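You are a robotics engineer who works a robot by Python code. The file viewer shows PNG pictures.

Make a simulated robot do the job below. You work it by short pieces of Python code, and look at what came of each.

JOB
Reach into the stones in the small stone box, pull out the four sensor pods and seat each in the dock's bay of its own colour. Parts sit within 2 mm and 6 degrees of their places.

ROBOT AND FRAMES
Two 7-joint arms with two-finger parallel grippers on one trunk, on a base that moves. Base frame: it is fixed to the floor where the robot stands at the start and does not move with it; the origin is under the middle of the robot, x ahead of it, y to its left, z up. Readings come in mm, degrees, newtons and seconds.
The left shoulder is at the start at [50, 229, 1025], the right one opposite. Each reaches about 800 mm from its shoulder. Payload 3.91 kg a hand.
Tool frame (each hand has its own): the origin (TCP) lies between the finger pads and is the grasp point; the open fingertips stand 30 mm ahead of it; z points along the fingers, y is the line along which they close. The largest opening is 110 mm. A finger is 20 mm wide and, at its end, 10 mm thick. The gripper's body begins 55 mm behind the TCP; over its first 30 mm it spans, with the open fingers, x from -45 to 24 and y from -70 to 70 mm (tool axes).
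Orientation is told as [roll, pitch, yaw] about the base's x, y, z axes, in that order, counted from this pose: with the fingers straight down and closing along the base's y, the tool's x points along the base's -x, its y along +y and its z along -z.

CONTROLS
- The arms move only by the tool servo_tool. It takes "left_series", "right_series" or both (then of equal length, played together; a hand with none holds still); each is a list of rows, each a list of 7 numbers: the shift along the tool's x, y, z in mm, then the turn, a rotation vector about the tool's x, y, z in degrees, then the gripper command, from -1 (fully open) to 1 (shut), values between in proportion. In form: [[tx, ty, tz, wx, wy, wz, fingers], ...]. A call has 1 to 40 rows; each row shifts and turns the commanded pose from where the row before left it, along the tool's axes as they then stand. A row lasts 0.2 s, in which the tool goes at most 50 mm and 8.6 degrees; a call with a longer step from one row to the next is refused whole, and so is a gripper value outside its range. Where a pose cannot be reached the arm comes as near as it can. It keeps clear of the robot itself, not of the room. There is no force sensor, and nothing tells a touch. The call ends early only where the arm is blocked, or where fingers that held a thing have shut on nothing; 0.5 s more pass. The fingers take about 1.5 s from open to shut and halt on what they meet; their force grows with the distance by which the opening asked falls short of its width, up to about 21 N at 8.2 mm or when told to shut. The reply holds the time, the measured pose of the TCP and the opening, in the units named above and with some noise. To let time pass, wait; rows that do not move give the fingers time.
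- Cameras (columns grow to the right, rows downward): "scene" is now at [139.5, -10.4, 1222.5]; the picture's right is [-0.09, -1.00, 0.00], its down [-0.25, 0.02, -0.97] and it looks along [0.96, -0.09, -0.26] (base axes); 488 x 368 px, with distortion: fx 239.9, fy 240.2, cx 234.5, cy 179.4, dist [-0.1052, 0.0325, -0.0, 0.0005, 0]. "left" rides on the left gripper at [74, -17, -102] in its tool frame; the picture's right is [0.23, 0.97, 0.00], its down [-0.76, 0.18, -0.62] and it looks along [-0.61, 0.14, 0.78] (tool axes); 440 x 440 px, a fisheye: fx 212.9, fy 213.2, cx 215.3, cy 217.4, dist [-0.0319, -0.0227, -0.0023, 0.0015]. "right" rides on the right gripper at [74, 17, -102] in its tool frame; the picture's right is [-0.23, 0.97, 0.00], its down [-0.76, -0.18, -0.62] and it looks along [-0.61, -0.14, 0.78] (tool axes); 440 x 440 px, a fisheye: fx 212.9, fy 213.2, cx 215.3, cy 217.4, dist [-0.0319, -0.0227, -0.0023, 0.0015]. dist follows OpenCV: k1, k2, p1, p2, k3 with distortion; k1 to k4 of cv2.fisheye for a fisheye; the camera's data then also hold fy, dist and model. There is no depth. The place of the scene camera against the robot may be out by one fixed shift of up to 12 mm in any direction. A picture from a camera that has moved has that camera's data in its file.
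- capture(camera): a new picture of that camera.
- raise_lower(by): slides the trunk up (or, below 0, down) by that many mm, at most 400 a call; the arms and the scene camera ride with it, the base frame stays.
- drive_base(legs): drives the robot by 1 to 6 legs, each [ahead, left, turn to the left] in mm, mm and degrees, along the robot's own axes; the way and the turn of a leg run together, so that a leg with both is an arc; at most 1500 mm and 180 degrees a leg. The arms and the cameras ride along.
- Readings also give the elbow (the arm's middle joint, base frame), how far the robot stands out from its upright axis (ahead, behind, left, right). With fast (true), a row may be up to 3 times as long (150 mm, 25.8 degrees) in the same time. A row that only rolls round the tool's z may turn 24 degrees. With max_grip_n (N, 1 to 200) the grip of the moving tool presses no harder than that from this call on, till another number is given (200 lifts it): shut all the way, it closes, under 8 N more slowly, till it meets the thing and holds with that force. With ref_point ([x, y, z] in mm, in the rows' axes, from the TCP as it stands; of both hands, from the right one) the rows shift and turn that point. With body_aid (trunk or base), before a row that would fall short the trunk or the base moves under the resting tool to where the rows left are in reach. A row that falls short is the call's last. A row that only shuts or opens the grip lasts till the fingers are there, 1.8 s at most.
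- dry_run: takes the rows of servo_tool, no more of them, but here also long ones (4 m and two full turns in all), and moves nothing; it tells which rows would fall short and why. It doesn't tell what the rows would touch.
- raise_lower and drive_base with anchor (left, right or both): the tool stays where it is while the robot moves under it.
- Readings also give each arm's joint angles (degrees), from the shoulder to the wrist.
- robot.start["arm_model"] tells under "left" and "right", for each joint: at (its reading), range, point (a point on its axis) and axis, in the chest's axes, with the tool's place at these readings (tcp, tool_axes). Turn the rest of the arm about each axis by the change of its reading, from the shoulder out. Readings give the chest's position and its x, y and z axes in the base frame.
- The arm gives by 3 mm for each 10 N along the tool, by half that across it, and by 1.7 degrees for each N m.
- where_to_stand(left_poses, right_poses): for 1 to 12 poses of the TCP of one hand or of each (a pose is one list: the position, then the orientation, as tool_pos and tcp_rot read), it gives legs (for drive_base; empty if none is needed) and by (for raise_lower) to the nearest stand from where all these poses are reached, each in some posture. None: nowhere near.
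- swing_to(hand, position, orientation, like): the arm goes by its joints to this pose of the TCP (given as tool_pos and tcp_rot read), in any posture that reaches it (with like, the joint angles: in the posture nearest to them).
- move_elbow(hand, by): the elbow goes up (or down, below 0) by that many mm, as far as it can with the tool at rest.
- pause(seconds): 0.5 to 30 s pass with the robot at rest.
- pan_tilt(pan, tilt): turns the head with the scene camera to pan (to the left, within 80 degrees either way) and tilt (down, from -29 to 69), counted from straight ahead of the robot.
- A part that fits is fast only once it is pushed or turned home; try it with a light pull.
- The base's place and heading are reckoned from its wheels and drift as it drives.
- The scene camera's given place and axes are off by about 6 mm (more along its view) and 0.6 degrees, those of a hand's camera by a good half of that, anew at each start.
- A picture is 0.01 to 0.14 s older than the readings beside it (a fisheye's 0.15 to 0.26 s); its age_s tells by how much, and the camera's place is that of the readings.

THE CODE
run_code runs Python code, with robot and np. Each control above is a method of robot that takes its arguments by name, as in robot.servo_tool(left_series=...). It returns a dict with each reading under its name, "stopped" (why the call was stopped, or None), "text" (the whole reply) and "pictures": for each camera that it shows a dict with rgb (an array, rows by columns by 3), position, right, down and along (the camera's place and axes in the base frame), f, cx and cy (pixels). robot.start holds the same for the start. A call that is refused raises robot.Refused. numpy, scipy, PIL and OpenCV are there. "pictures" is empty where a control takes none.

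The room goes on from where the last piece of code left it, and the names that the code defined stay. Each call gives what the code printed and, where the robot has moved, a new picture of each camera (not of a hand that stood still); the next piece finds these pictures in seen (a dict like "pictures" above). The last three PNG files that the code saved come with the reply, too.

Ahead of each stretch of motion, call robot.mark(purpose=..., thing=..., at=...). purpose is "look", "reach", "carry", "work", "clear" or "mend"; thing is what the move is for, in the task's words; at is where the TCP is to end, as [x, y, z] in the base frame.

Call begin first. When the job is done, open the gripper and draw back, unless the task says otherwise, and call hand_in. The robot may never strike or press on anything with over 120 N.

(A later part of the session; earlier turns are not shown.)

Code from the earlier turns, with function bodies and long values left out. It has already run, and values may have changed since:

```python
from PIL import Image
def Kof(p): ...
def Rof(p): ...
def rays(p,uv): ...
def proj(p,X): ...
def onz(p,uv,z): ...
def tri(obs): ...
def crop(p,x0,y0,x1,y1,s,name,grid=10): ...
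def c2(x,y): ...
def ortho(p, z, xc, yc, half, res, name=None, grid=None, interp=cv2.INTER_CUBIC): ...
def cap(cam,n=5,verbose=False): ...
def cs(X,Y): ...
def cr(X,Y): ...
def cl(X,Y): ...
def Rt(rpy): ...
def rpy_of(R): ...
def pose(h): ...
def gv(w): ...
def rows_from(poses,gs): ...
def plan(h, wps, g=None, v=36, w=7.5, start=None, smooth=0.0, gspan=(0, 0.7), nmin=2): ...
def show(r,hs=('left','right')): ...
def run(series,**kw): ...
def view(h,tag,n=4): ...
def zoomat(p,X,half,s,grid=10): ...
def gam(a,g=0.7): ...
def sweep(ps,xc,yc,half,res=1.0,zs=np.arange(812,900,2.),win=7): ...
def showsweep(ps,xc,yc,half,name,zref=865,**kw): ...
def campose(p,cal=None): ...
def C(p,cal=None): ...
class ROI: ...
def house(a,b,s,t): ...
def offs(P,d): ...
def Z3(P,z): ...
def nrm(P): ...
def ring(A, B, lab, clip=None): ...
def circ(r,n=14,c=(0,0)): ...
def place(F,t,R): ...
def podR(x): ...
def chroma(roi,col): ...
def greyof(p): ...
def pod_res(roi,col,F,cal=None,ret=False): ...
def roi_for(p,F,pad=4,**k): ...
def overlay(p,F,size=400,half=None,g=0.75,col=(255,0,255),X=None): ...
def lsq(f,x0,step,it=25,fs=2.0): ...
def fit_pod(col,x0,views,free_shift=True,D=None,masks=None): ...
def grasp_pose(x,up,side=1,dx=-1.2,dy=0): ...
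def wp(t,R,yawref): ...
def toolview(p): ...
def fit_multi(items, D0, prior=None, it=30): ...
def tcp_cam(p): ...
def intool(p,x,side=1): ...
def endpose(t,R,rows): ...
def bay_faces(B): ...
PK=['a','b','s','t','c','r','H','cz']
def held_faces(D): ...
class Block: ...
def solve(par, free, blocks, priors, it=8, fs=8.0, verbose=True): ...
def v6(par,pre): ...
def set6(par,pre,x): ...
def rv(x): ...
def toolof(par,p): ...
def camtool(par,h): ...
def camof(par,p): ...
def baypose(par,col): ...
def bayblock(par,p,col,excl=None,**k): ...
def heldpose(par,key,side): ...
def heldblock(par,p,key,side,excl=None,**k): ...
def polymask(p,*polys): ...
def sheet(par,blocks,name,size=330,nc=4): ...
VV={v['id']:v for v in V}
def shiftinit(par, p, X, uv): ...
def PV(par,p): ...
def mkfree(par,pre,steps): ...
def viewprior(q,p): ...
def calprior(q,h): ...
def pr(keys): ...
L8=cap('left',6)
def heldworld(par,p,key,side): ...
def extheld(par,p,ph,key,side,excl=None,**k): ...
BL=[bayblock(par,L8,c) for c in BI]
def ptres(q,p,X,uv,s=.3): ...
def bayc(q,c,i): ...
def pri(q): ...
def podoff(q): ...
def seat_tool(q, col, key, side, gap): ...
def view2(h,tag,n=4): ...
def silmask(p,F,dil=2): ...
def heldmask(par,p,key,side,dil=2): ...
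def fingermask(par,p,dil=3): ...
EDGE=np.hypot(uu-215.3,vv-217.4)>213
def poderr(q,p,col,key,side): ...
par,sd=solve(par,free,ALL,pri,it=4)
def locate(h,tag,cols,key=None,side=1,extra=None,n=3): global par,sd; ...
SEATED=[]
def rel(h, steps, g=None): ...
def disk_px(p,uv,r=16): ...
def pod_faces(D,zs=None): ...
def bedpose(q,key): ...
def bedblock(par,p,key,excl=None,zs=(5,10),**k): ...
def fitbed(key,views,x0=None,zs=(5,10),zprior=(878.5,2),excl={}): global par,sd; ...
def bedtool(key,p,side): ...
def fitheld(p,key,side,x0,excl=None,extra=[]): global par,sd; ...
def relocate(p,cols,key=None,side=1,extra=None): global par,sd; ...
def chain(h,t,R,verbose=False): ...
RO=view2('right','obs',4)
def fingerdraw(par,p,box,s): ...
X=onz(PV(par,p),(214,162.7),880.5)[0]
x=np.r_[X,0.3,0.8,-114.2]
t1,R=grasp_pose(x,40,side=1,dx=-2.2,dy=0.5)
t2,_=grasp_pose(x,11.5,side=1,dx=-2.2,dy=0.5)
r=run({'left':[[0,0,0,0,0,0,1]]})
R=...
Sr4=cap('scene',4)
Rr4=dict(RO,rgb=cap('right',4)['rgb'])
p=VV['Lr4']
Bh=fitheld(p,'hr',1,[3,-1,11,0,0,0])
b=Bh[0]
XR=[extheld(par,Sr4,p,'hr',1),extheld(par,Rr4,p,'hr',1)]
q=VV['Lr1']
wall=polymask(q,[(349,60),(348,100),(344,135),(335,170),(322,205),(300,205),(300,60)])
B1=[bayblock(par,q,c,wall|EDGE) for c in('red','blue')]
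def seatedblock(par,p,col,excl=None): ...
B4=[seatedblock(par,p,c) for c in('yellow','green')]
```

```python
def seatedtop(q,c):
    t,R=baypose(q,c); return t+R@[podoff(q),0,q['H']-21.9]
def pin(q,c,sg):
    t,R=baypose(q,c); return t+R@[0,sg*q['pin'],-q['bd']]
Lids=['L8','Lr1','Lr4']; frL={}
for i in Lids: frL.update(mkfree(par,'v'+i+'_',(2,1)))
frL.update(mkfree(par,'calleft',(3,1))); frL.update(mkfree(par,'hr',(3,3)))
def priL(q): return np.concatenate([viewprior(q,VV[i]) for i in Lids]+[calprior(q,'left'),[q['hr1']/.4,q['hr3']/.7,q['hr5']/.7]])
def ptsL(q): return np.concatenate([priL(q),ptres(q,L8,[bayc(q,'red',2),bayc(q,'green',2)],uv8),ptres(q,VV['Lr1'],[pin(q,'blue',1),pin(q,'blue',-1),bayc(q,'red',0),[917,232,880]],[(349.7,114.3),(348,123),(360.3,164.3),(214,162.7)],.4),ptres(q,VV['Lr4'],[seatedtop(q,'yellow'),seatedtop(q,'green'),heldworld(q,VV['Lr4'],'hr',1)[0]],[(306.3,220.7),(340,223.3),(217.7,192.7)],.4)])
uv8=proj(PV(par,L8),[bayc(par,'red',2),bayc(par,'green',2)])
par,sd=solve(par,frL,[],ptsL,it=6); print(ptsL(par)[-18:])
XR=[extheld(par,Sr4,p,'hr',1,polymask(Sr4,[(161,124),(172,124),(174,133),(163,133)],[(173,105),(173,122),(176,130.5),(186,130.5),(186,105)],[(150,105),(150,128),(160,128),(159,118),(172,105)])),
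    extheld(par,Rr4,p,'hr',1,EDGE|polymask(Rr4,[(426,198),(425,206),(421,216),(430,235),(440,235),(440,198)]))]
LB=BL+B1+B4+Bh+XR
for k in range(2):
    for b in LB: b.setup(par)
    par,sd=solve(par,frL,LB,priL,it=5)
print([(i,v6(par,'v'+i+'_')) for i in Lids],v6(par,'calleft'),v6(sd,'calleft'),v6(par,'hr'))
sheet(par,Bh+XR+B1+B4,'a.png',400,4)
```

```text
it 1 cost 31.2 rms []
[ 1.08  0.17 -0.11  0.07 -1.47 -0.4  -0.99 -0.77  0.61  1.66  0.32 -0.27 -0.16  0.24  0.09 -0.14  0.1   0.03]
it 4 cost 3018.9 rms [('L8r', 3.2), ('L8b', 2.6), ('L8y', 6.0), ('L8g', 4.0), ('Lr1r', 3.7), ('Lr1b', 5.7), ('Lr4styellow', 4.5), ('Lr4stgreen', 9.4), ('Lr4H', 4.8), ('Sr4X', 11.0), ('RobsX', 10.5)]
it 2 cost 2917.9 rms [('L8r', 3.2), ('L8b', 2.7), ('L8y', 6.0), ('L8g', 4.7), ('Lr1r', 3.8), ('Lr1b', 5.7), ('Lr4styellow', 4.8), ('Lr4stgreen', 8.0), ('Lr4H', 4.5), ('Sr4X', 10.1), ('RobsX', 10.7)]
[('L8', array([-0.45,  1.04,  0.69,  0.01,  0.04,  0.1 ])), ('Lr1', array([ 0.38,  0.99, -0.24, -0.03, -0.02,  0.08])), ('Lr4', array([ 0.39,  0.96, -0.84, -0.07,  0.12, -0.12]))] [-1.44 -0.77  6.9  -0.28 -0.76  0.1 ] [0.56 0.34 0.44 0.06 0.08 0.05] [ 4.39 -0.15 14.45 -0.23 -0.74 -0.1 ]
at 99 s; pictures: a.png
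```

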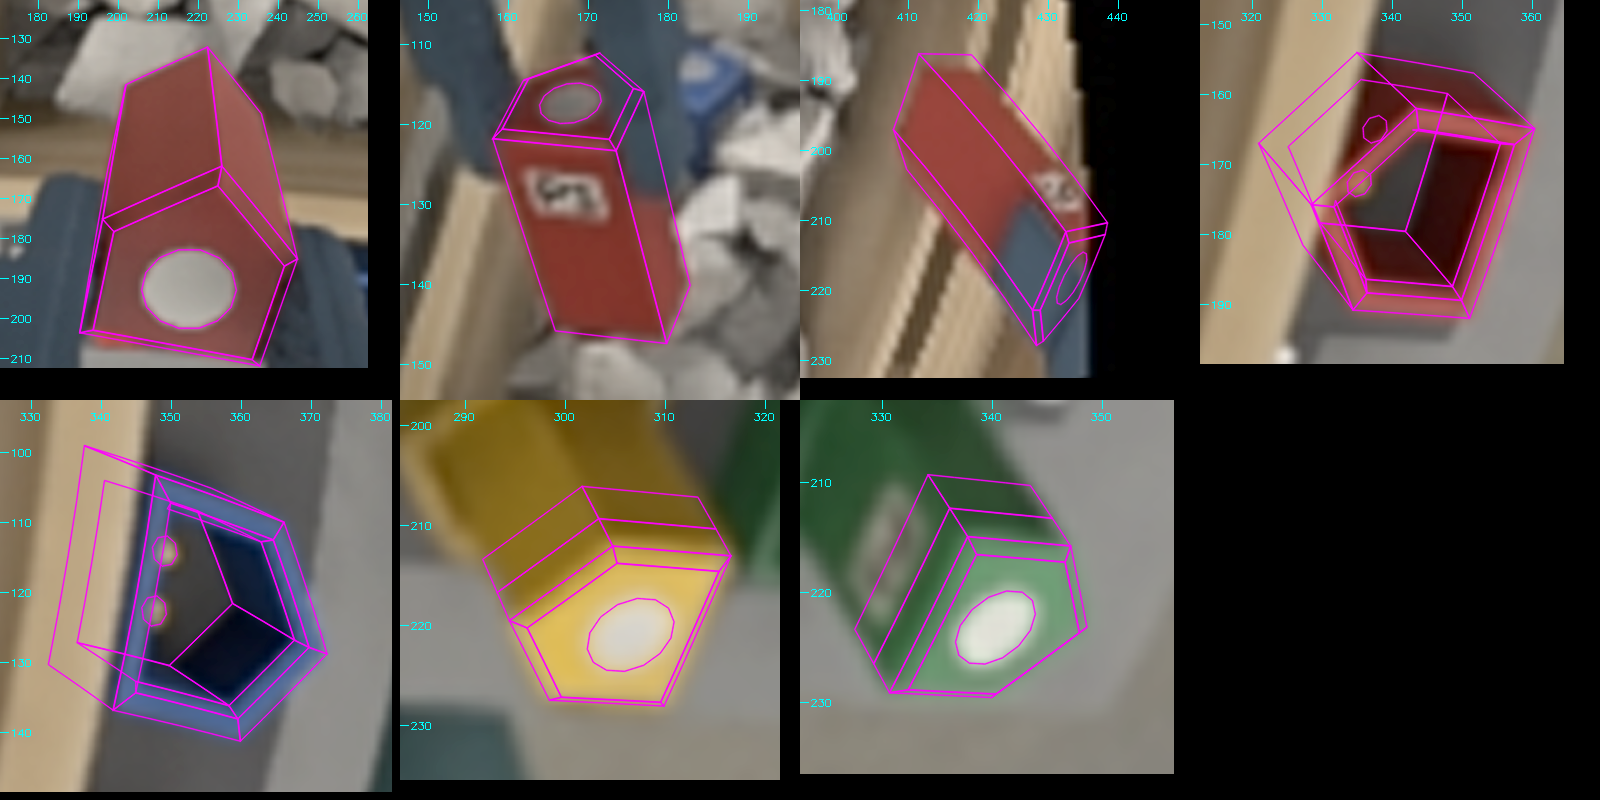

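```python
t1,R=seat_tool(par,'red','hr',1,40); t2,_=seat_tool(par,'red','hr',1,8); W=wp(t2,R,168); print(np.array(W))
run({'left':plan('left',[[782,287,1010,*W[3:]],wp(t1,R,168),W],v=24,smooth=1.0,start=toolof(par,p))})
p=view2('left','r5',4); Sr5=cap('scene',4); Sr5['id']='Sr5'; Rr5=dict(RO,rgb=cap('right',4)['rgb'])
Bs=relocate(p,['red','blue','yellow'],'hr',1)
print(toolof(par,p)[0],v6(par,'vLr5_'),poderr(par,p,'red','hr',1),disk_px(p,(218,193)),disk_px(VV['Lr4'],(218,193)))
Image.fromarray(gam(crop(p,160,100,380,235,5,None,10))).save('a.png'); sheet(par,Bs+[heldblock(par,p,'hr',1),extheld(par,Sr5,p,'hr',1),extheld(par,Rr5,p,'hr',1)],'b.png',500,3)
```

```text
[757.52 294.24 924.36  -0.23   0.74 168.28]
t 101.5 stopped None chest [393.5, 231.9, 1165.1]
left [757.9, 292.0, 921.9] [-0.2, 0.7, 168.2] w 29.3 q [104.2, 37.4, -116.7, 125.3, -91.7, 69.1, 84.6] elbow [763.0, 571.7, 1219.8]
it 1 cost 753.1 rms [('Lr5r', 4.8), ('Lr5b', 3.1), ('Lr5y', 4.4)]
[755.98 292.41 923.9 ] [-1.55 -0.91  1.91 -0.05 -0.08 -0.03] (array([-1.12, -2.14,  7.55]), array([-0.02, -0.01, -0.08])) [217.6  192.7   11.03] [217.64 192.84  11.08]
at 102 s; pictures: scene, left, a.png, b.png
```

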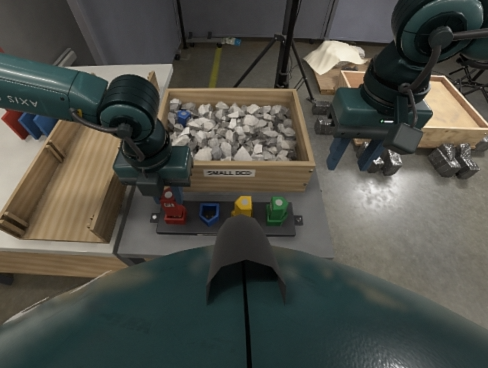

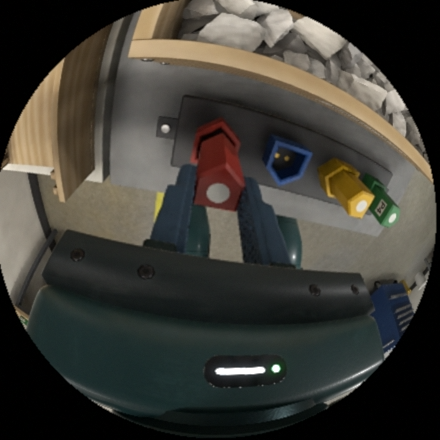

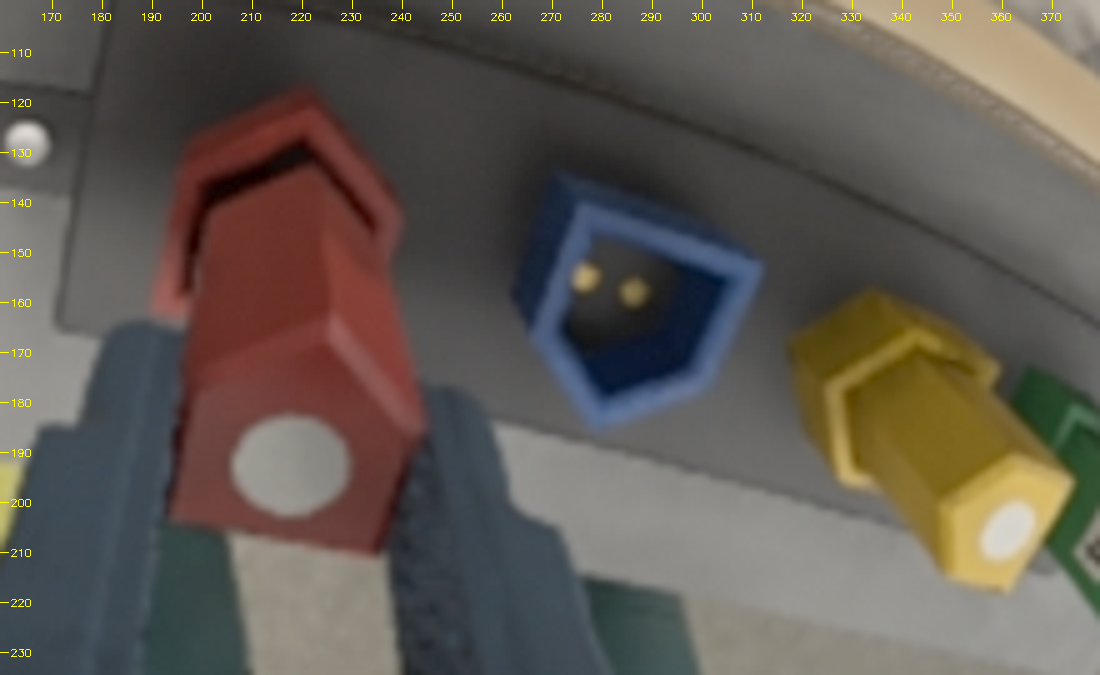

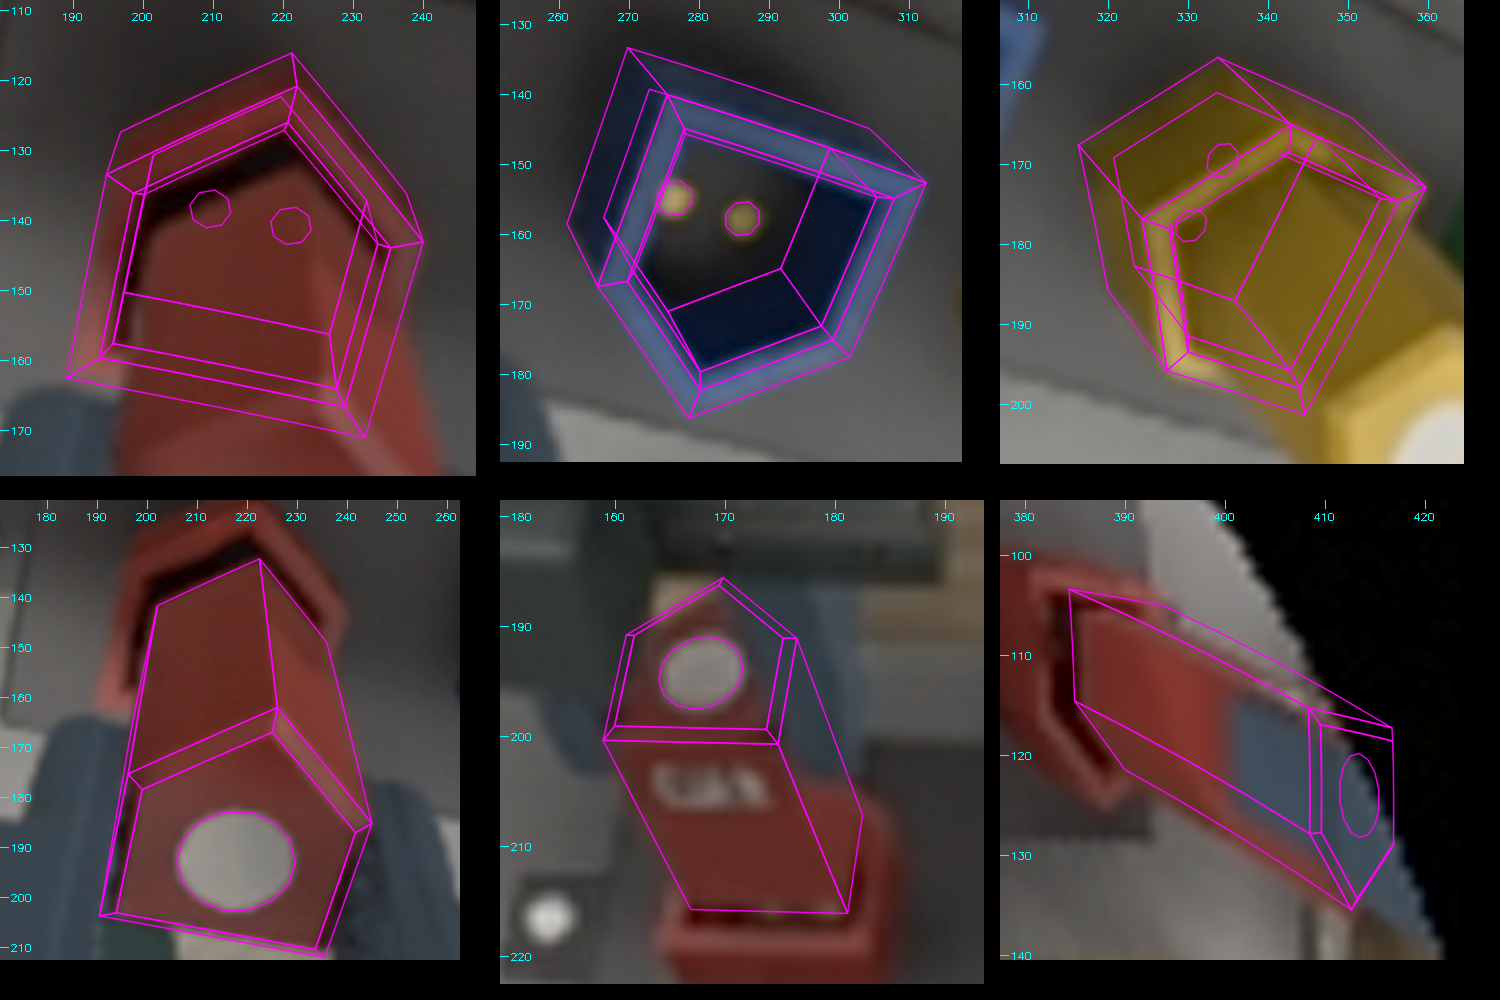

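```python
def obsview(tag):
    q=cap('right',4); q.update(hand='right',tcp=RO['tcp'],R=RO['R'],w=RO['w'],id='R'+tag); VV[q['id']]=q; set6(par,'v'+q['id']+'_',v6(par,'vRobs_')); return q
Rr5=obsview('r5'); print(Rr5['position'],RO['position'])
xm=extheld(par,Rr5,p,'hr',1); BR=relocate(Rr5,['red','blue','yellow','green'],extra=silmask(Rr5,xm.F(*xm.loc(par)),2)); print(v6(par,'vRr5_'))
XR5=[extheld(par,Rr5,p,'hr',1,EDGE|polymask(Rr5,[(399,112),(399,126),(412,136),(425,140),(425,100),(408,116)])),extheld(par,Sr5,p,'hr',1)]
sheet(par,BR+XR5,'b.png',500,3)
```

```text
[ 642.4   19.3 1117.6] [ 641.9   19.  1121.1]
it 1 cost 306.3 rms [('Rr5r', 3.9), ('Rr5b', 3.5), ('Rr5y', 5.2), ('Rr5g', 3.0)]
[-0.76 -0.6   0.8   0.01  0.01  0.14]
at 102 s; pictures: b.png
```

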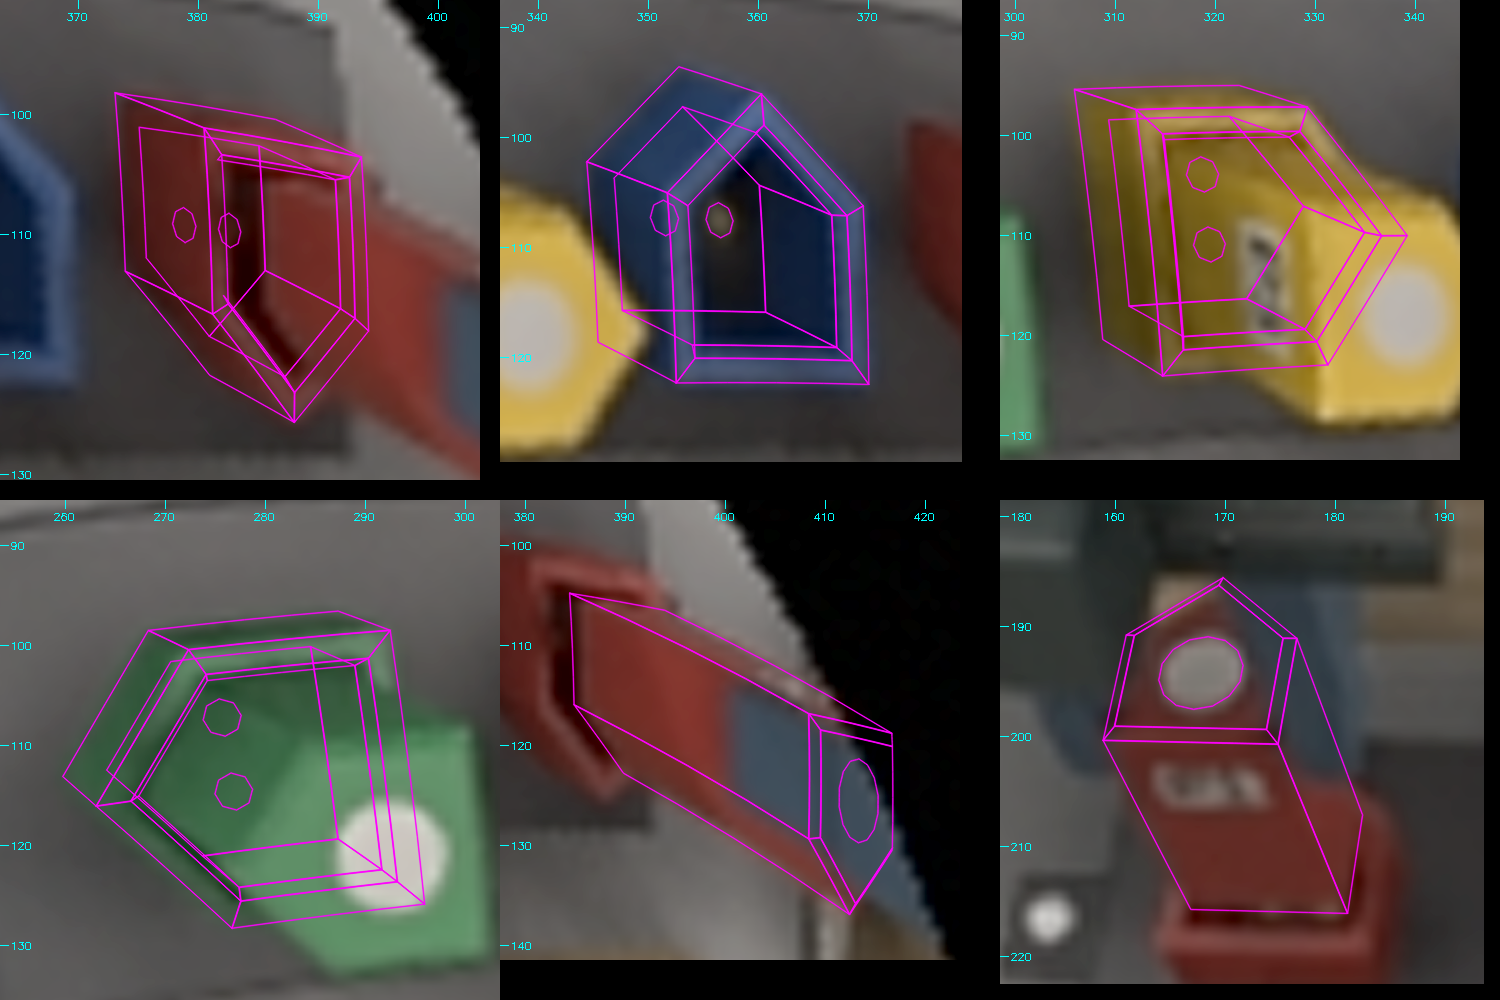

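```python
_,Rb=baypose(par,'red')
run({'left':rel('left',[Rb@[.85,1.6,-2.5],[0,0,-2.5],[0,0,-2],[0,0,-2],[0,0,-2],[0,0,-2]])})
p=view2('left','r6',2); Bs=relocate(p,['red','blue','yellow'],'hr',1)
print(toolof(par,p)[0],poderr(par,p,'red','hr',1),disk_px(p,(218,193)))
Image.fromarray(gam(crop(p,170,105,270,225,8,None,10))).save('a.png')
```

```text
t 103.2 stopped None chest [393.5, 231.9, 1165.1]
left [758.7, 294.6, 912.4] [0.0, 0.7, 168.2] w 29.3 q [102.9, 37.7, -117.6, 125.0, -93.6, 68.1, 84.7] elbow [767.0, 573.1, 1211.7]
it 0 cost 663.4 rms [('Lr6r', 3.8), ('Lr6b', 3.5), ('Lr6y', 3.6)]
[757.36 294.43 911.15] (array([-0.06, -0.01, -5.19]), array([-0.1 , -0.09, -0.1 ])) [217.63 192.66  10.98]
at 103 s; pictures: scene, left, a.png
```

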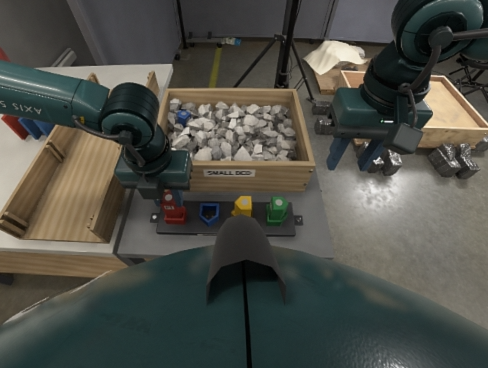

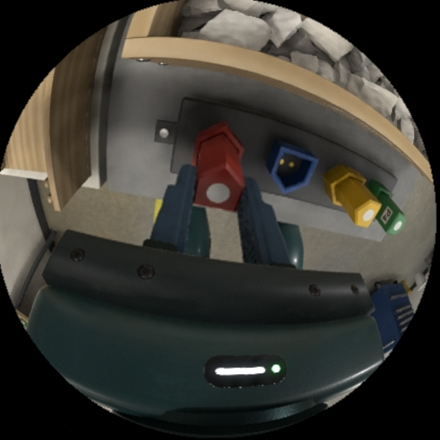

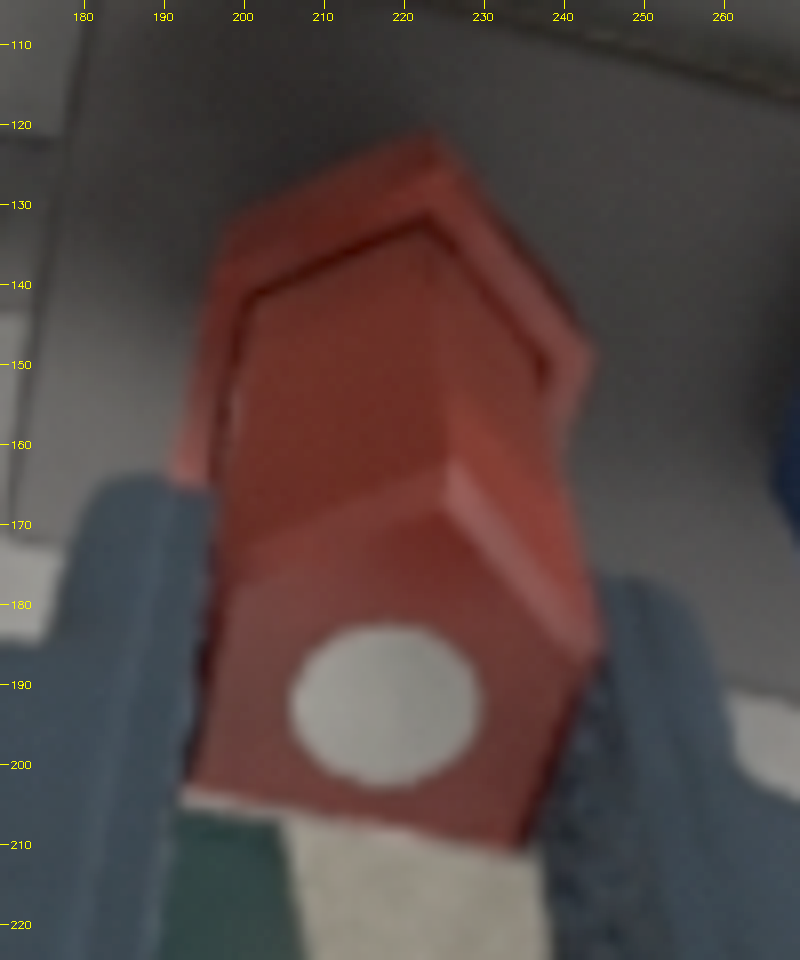

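```python
robot.mark(purpose="work",thing="red sensor pod",at=[758,294,894])
run({'left':rel('left',[[0,0,-4],[0,0,-6],[0,0,-5.5],[0,0,-3.5],[0,0,-3],[0,0,-2]])})
p=view2('left','r7',2); Bs=relocate(p,['red','blue','yellow'],'hr',1)
print(toolof(par,p)[0],poderr(par,p,'red','hr',1),disk_px(p,(218,193)))
Sr7=cap('scene',5); Sr7['id']='Sr7'
xb,b=fit_pod('blue',[1024,251,880,11,5,55],[PV(par,q) for q in(VV['Lr4'],VV['Lr1'],Rr5,Sr7)])
Image.fromarray(b).save('a.png')
t,R=grasp_pose(xb,60,side=-1,dx=-2.2); W=wp(t,R,60); print(np.array(W))
ortho(PV(par,VV['Lr4']),875,1010,255,70,0.16,'b.png',20)
```

```text
t 104.6 stopped None chest [392.4, 233.0, 1166.1]
left [758.5, 294.1, 892.7] [0.0, 0.5, 168.2] w 29.3 q [100.4, 37.0, -118.6, 123.7, -96.0, 66.9, 84.8] elbow [768.8, 573.9, 1202.9]
it 1 cost 622.8 rms [('Lr7r', 1.8), ('Lr7b', 3.5), ('Lr7y', 3.8)]
[757.77 294.42 894.17] (array([  0.01,   0.04, -22.2 ]), array([-0.12,  0.14, -0.12])) [217.54 192.63  11.  ]
blue [1024.29  251.19  879.68    8.59    2.82   53.66   -0.53    0.03    1.85    1.2     0.03   -0.17] sd [0.08 0.03 0.18 0.16 0.16 0.14] cost 2648 axis [0.049, -0.149, 0.988]
[1025.93  240.48  938.74    7.38   -5.23   53.32]
at 105 s; pictures: scene, left, a.png, b.png
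```

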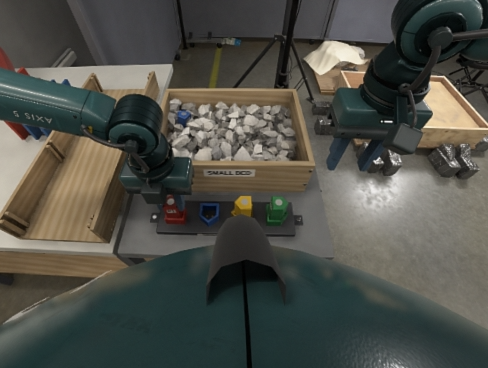

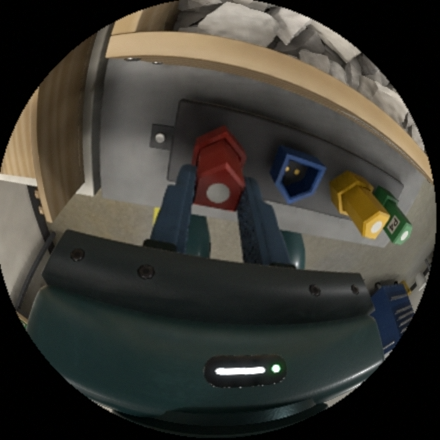

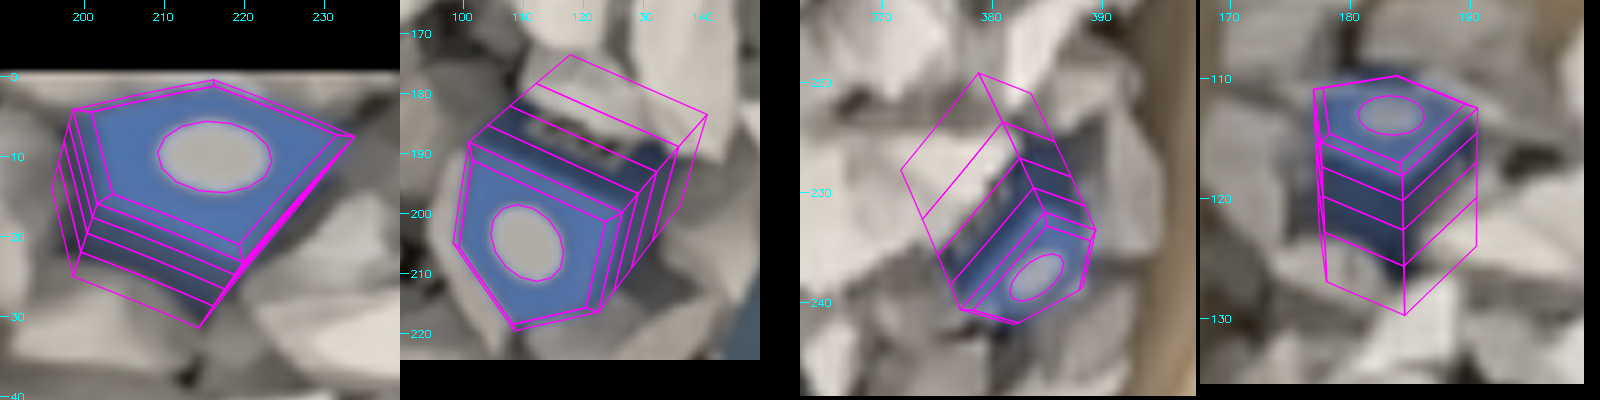

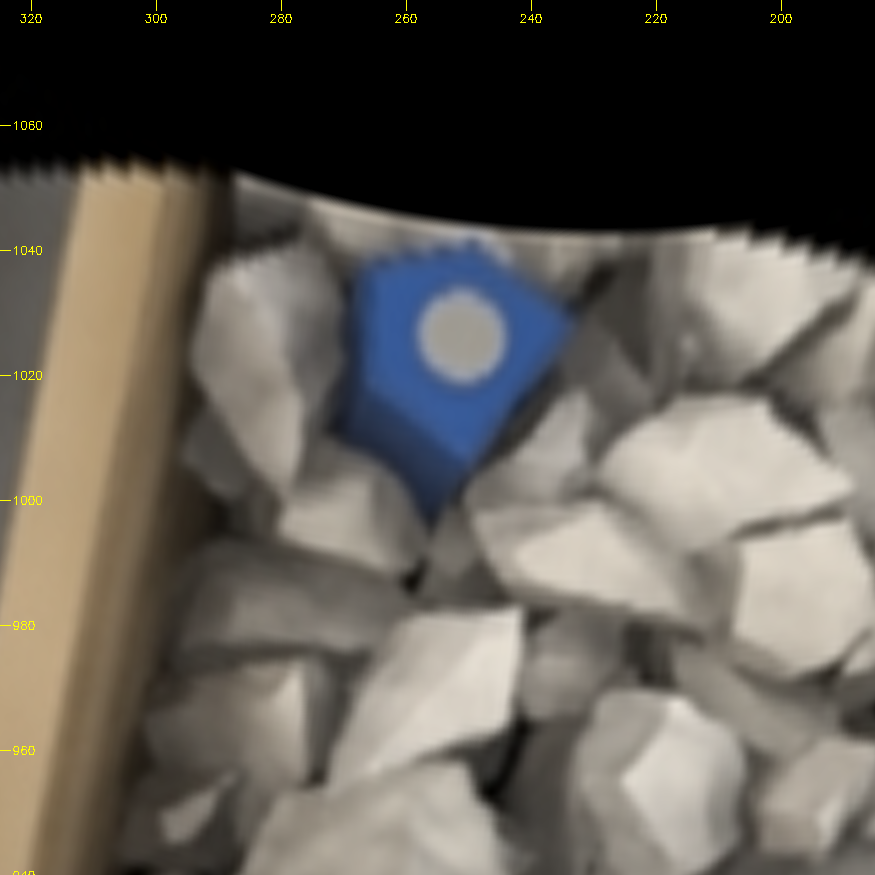

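```python
xb[3:5]=[9.5,3.6]
t,R=grasp_pose(xb,60,side=-1,dx=-2.2); W=wp(t,R,60)
r0=rel('left',[[0,0,4],[0,0,2.3]])+[[0,0,0,0,0,0,gv(38)]]+rel('left',[[0,0,8],[0,0,18],[0,0,22]],g=gv(38))
st=endpose(*pose('left'),r0); st=(st[0]-[0,0,7],st[1])
WP=[[770,292,968,0,0,158],[870,272,988,0,0,112],[1015,238,972,W[3],W[4],W[5]+6],W]
d=robot.dry_run(left_series=r0+plan('left',WP,w=8.2,smooth=1.5,start=st)+[[0,0,50,0,0,0,1],[0,0,-120,0,0,0,1]])['text']; print(d)
if d.startswith('every'):
    robot.mark(purpose="clear",thing="red sensor pod",at=[758,294,940])
    run({'left':r0}); SEATED.append('red')
    robot.mark(purpose="reach",thing="blue sensor pod",at=[1024,248,891])
    run({'left':plan('left',WP,w=8.2,v=32,smooth=1.5)})
    p=view2('left','b1',4)
    Image.fromarray(fingerdraw(par,p,(130,100,300,260),6)).save('a.png')
```

```text
every row is in reach
t 106.5 stopped None chest [393.8, 232.1, 1164.6]
left [757.2, 294.4, 942.9] [0.0, 1.0, 168.2] w 38.3 q [107.0, 38.7, -115.0, 126.5, -88.7, 70.7, 83.8] elbow [760.2, 579.0, 1230.8]
t 110.1 stopped None chest [393.8, 231.9, 1164.1]
left [1030.8, 240.5, 934.1] [9.0, -5.5, 53.4] w 38.3 q [88.3, -4.7, -107.1, 16.7, -80.4, 92.1, -94.5] elbow [777.9, 343.9, 1150.2]
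at 111 s; pictures: scene, left, a.png
```

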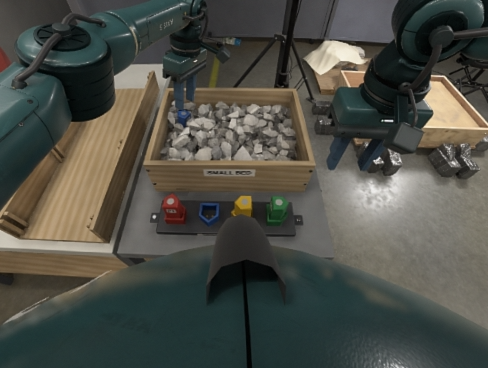

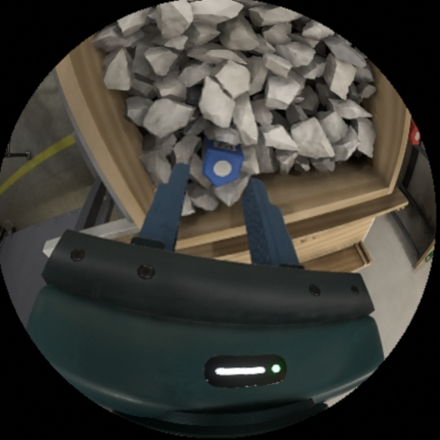

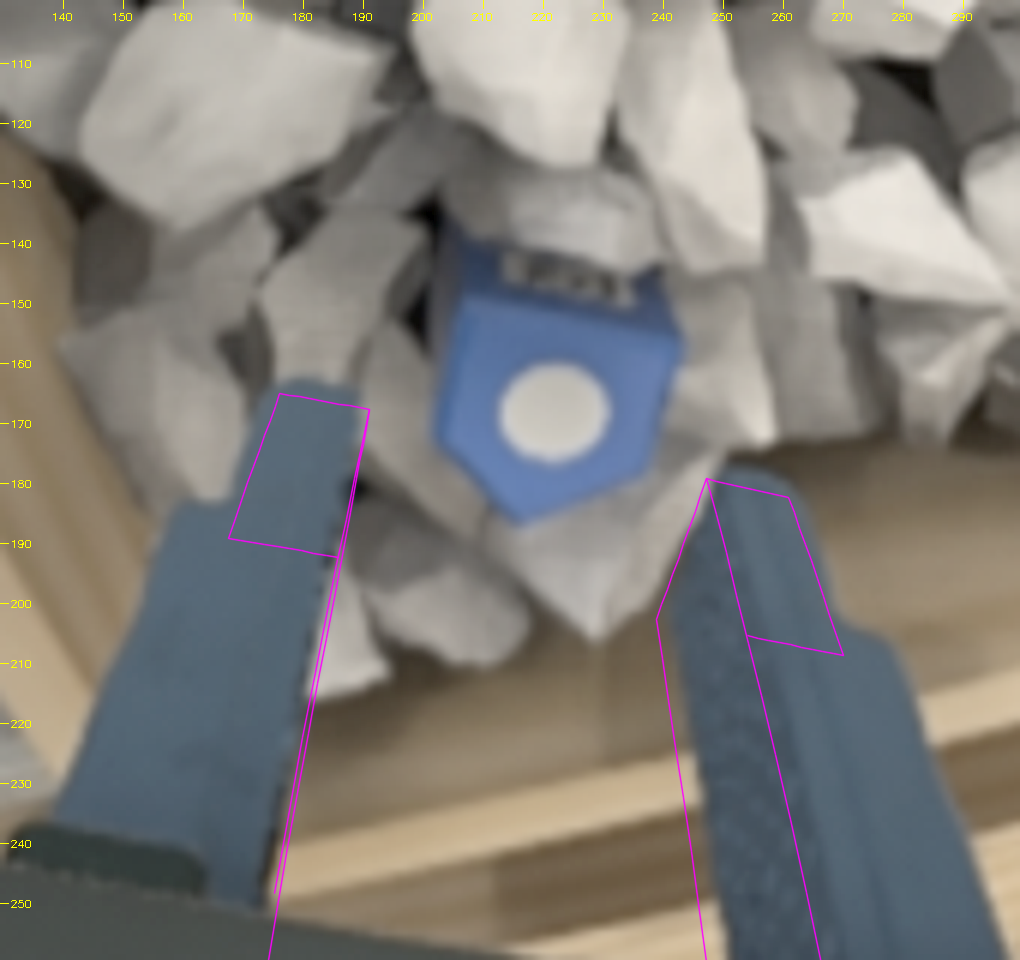

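```python
p2=view2('left','b1b',3); print(disk_px(p,(222,168)),disk_px(p2,(222,168)),p['position'],p2['position'],np.array(W)); p=p2
X=onz(PV(par,p),disk_px(p,(222,168))[:2],879.7)[0]; print(X)
B1=fitbed('pb',[p],[*X,9.5,3.6,54],zs=(4,7),zprior=(879.7,.5)); print(bedtool('pb',p,-1))
x2,b=fit_pod('blue',v6(par,'pb'),[PV(par,q) for q in(p,VV['Lr4'],VV['Lr1'],Sr7)])
Image.fromarray(b).save('a.png')
showsweep([PV(par,q) for q in(p,VV['Lr1'])],1024,251,50,'b.png',zref=870)
E=chain('left',*toolof(par,L8),True)
```

```text
[221.87 168.26   9.01] [222.07 167.94   8.94] [1008.2   153.55 1025.62] [1008.3  153.5 1025.7] [1026.73  239.54  938.53    8.56   -5.5    53.25]
[1023.48  250.91  879.7 ]
it 0 cost 465.3 rms [('Lb1bpb', 4.9)]
pb [1023.43  250.25  880.6     4.82    2.76   53.54] [0.05 0.2  0.29 0.48 0.51 0.38]
(array([ 2.  ,  4.37, 56.13]), array([3.77, 3.4 , 0.42]))
blue [1023.34  250.28  880.46    8.12    2.36   53.94   -1.     -0.89   -0.58    0.43   -0.79   -0.08] sd [0.02 0.09 0.13 0.13 0.13 0.09] cost 3712 axis [0.041, -0.141, 0.989]
[918.04 234.54 942.3 ] [-2.64 -1.34 -0.4 ] [ 0.16  0.06 -0.22]
[919.73 235.07 892.85] [-1.03  0.93  0.35] [ 0.35  0.08 -0.23]
[919.73 235.07 892.85] [-1.33 -0.07 -1.15] [ 0.26  0.13 -0.23]
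[ 868.93  270.41 1011.88] [-1.53  0.69 -0.18] [ 0.1  -0.03 -0.03]
[758.24 293.   924.98] [-0.34 -1.   -3.08] [ 0.09  0.19 -0.26]
[759.44 294.38 911.98] [-0.74  0.22  0.42] [-0.1   0.23 -0.26]
[759.53 294.42 887.98] [-1.03 -0.32  4.72] [-0.06  0.42 -0.26]
[759.13 294.36 942.28] [-1.93  0.04  0.62] [-0.17 -0.07 -0.26]
[1028.9   240.75  937.45] [ 1.9  -0.25 -3.35] [ 0.1   0.29 -0.07]
at 111 s; pictures: a.png, b.png
```

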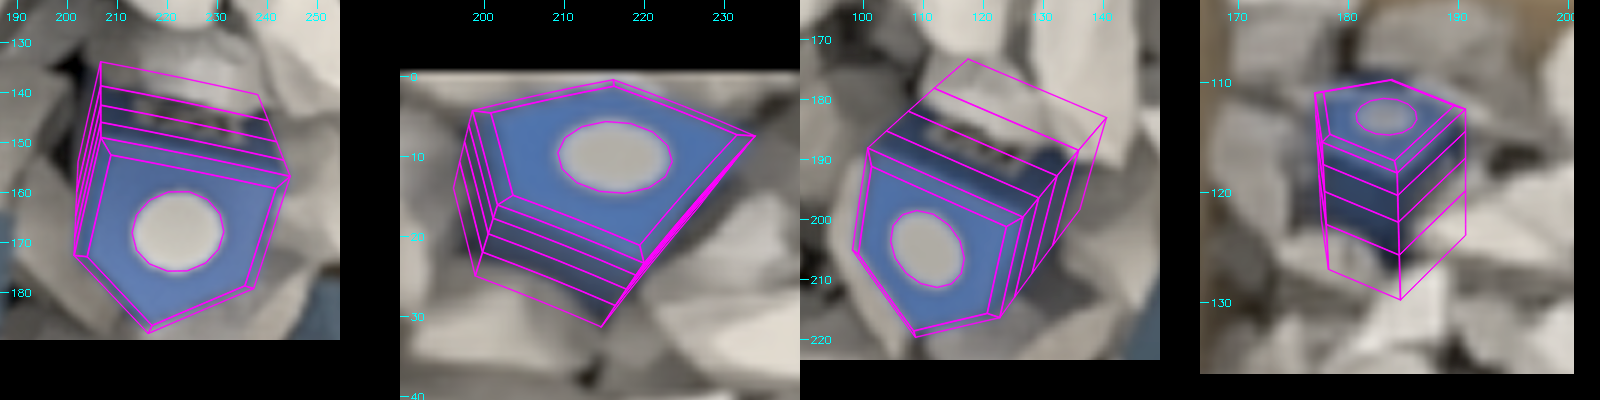

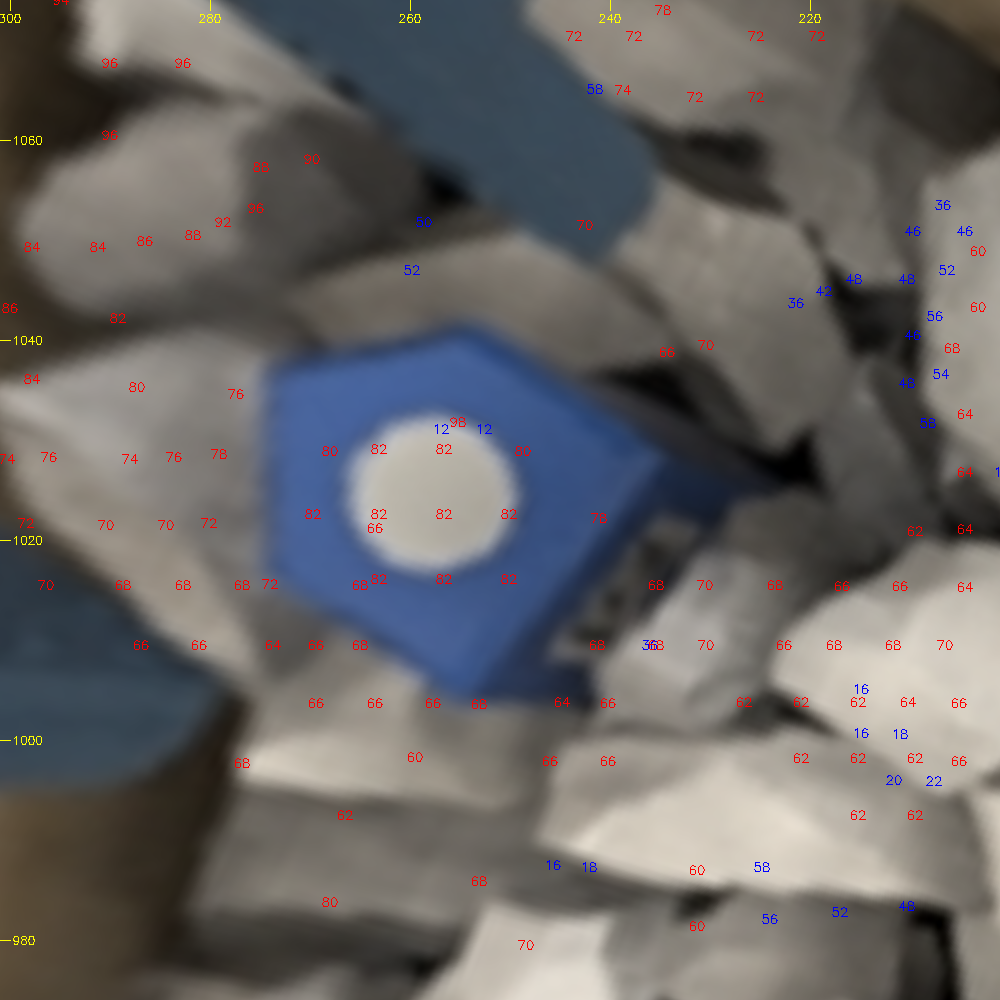

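```python
x=np.array([1023.4,250.5,880.3,7.7,2.5,53.8])
t1,R=grasp_pose(x,40,side=-1,dx=-2.6); t2,_=grasp_pose(x,12,side=-1,dx=-2.6); ts,Rs=toolof(par,p); print(t2,ts)
rows=plan('left',[wp(t1,R,60),wp(t2,R,60)],v=7,w=4,start=(ts-[.8,0,-.8],Rs))
d=robot.dry_run(left_series=rows)['text']; print(d)
if d.startswith('every'):
    run({'left':rows})
    p=view2('left','b2',2)
    Image.fromarray(gam(crop(p,130,120,300,260,6,None,10))).save('a.png')
```

```text
[1022.38  246.81  891.97] [1031.81  239.79  935.31]
every row is in reach
t 112.5 stopped None chest [393.8, 232.1, 1164.1]
left [1020.5, 246.2, 894.8] [6.3, -4.7, 53.7] w 38.3 q [87.0, 4.7, -107.3, 35.5, -81.5, 84.1, -85.0] elbow [792.1, 396.2, 1142.3]
at 113 s; pictures: scene, left, a.png
```

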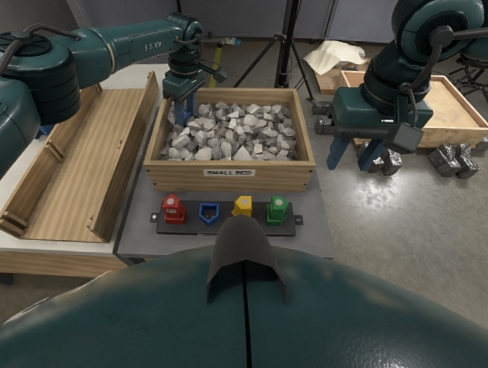

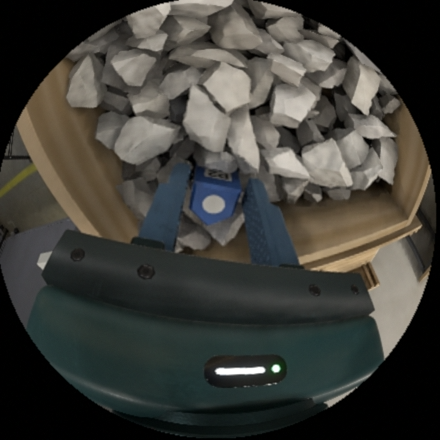

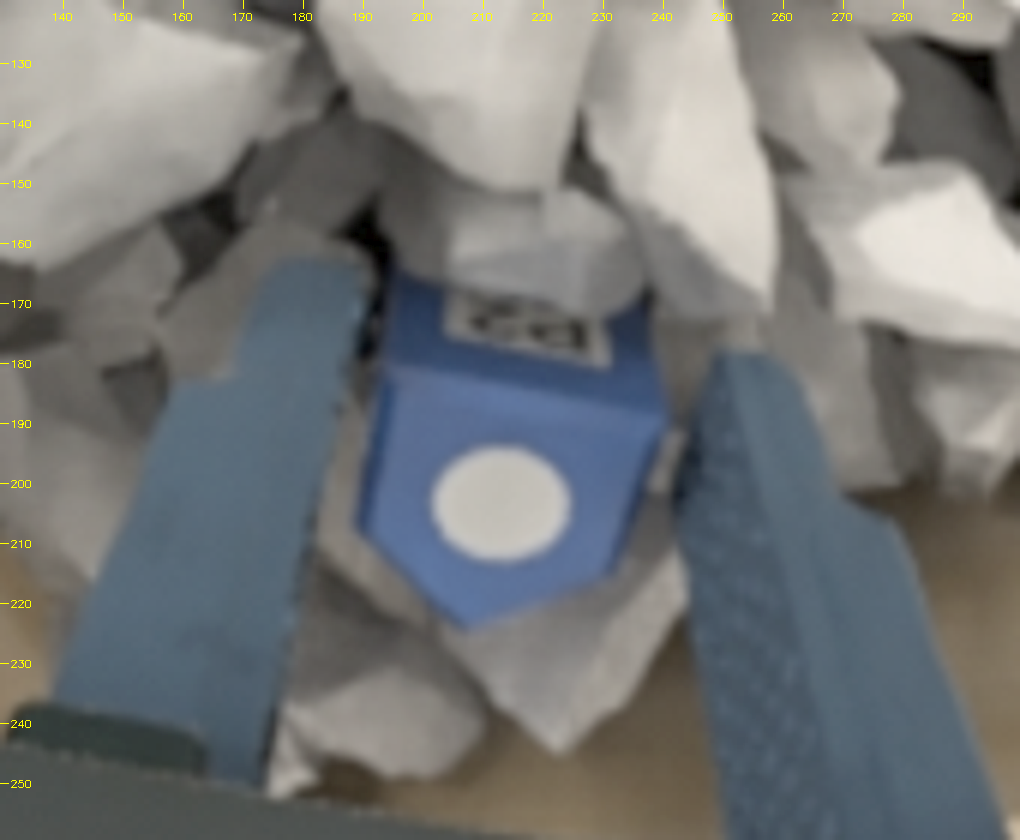

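```python
r=run({'left':[[0,0,0,0,0,0,1]]})
if 28.5<r['left_gripper_width']<31.5:
    robot.mark(purpose="carry",thing="blue sensor pod",at=[752,222,895])
    t,R=pose('left'); e=rpy_of(R)
    r1=plan('left',[[*(t-R[:,2]*48),*e]],v=10); r1[-1][2]*=1.6
    r2=plan('left',[[1012,236,992,2,-1,58],[970,230,1014,0,0,95],[860,218,1014,0,0,162]],v=20,w=8.2,smooth=1.2,start=endpose(t,R,r1)); print(len(r1+r2))
    d=robot.dry_run(left_series=r1+r2)['text']; print(d)
    if d.startswith('every'):
        run({'left':r1+r2})
p=view2('left','b4',4); Sb4=cap('scene',4); Sb4['id']='Sb4'
Image.fromarray(gam(crop(p,110,100,320,260,5,None,10))).save('a.png')
```

```text
t 113.7 stopped None chest [393.8, 232.1, 1164.1]
left [1020.7, 245.9, 894.8] [6.3, -4.7, 53.5] w 29.9 q [87.0, 4.7, -107.2, 35.5, -81.5, 84.1, -85.0] elbow [790.7, 399.2, 1143.2]
23
every row is in reach
t 119.2 stopped None chest [393.8, 232.1, 1164.2]
left [861.0, 219.2, 1011.1] [-0.2, -0.4, 162.2] w 29.6 q [110.7, 23.2, -110.2, 94.9, -71.6, 77.7, 59.2] elbow [774.9, 498.0, 1259.7]
at 119 s; pictures: scene, left, a.png
```

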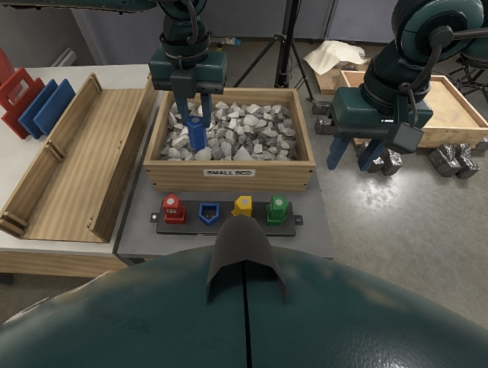

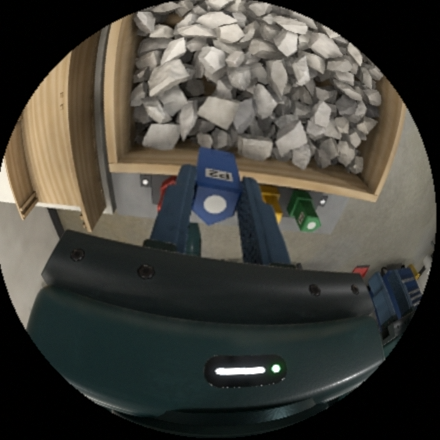

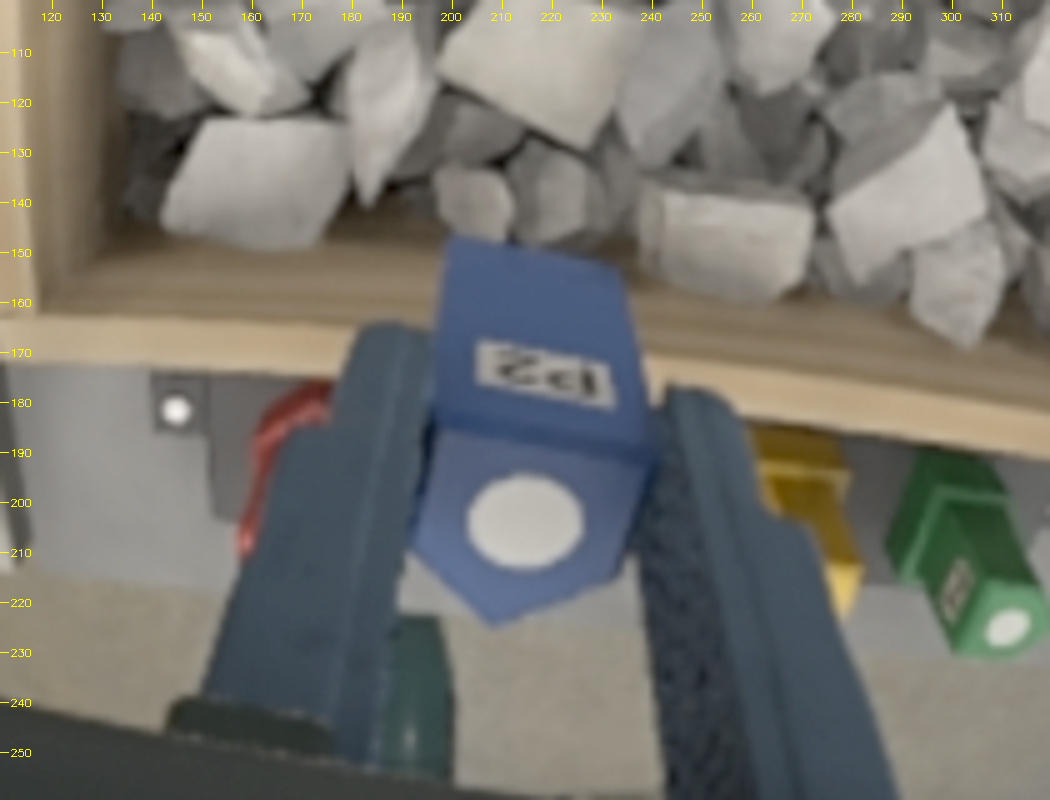

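```python
p=VV['Lb4']; labb=polymask(p,[(203,165),(233,170),(235,184),(203,179)])
Bh=fitheld(p,'hb',-1,[-4,0,14,0,0,0],labb)
Rb4=obsview('b4'); BR=relocate(Rb4,['red','blue','yellow','green'])
B4=[seatedblock(par,p,'green')]
par,sd=solve(par,mkfree(par,'vLb4_',(2,1)),B4,lambda q:viewprior(q,p),it=5); print(toolof(par,p)[0],v6(par,'vLb4_'))
sheet(par,Bh+[extheld(par,Sb4,p,'hb',-1),extheld(par,Rb4,p,'hb',-1)]+B4,'a.png',400,4)
E=chain('left',*toolof(par,L8)); print(E[-1][0])
```

```text
it 0 cost 987.0 rms [('Lb4H', 5.6)]
hb [-4.56 -0.11 14.94  0.76 -1.02 -0.16] [0.11 0.03 0.15 0.08 0.08 0.21]
it 1 cost 280.4 rms [('Rb4r', 3.4), ('Rb4b', 3.8), ('Rb4y', 4.8), ('Rb4g', 3.0)]
it 2 cost 267.8 rms [('Lb4stgreen', 7.2)]
[ 860.53  218.6  1012.16] [-0.25  0.05 -0.26 -0.12  0.06 -0.03]
[ 859.94  219.41 1012.81]
at 119 s; pictures: a.png
```

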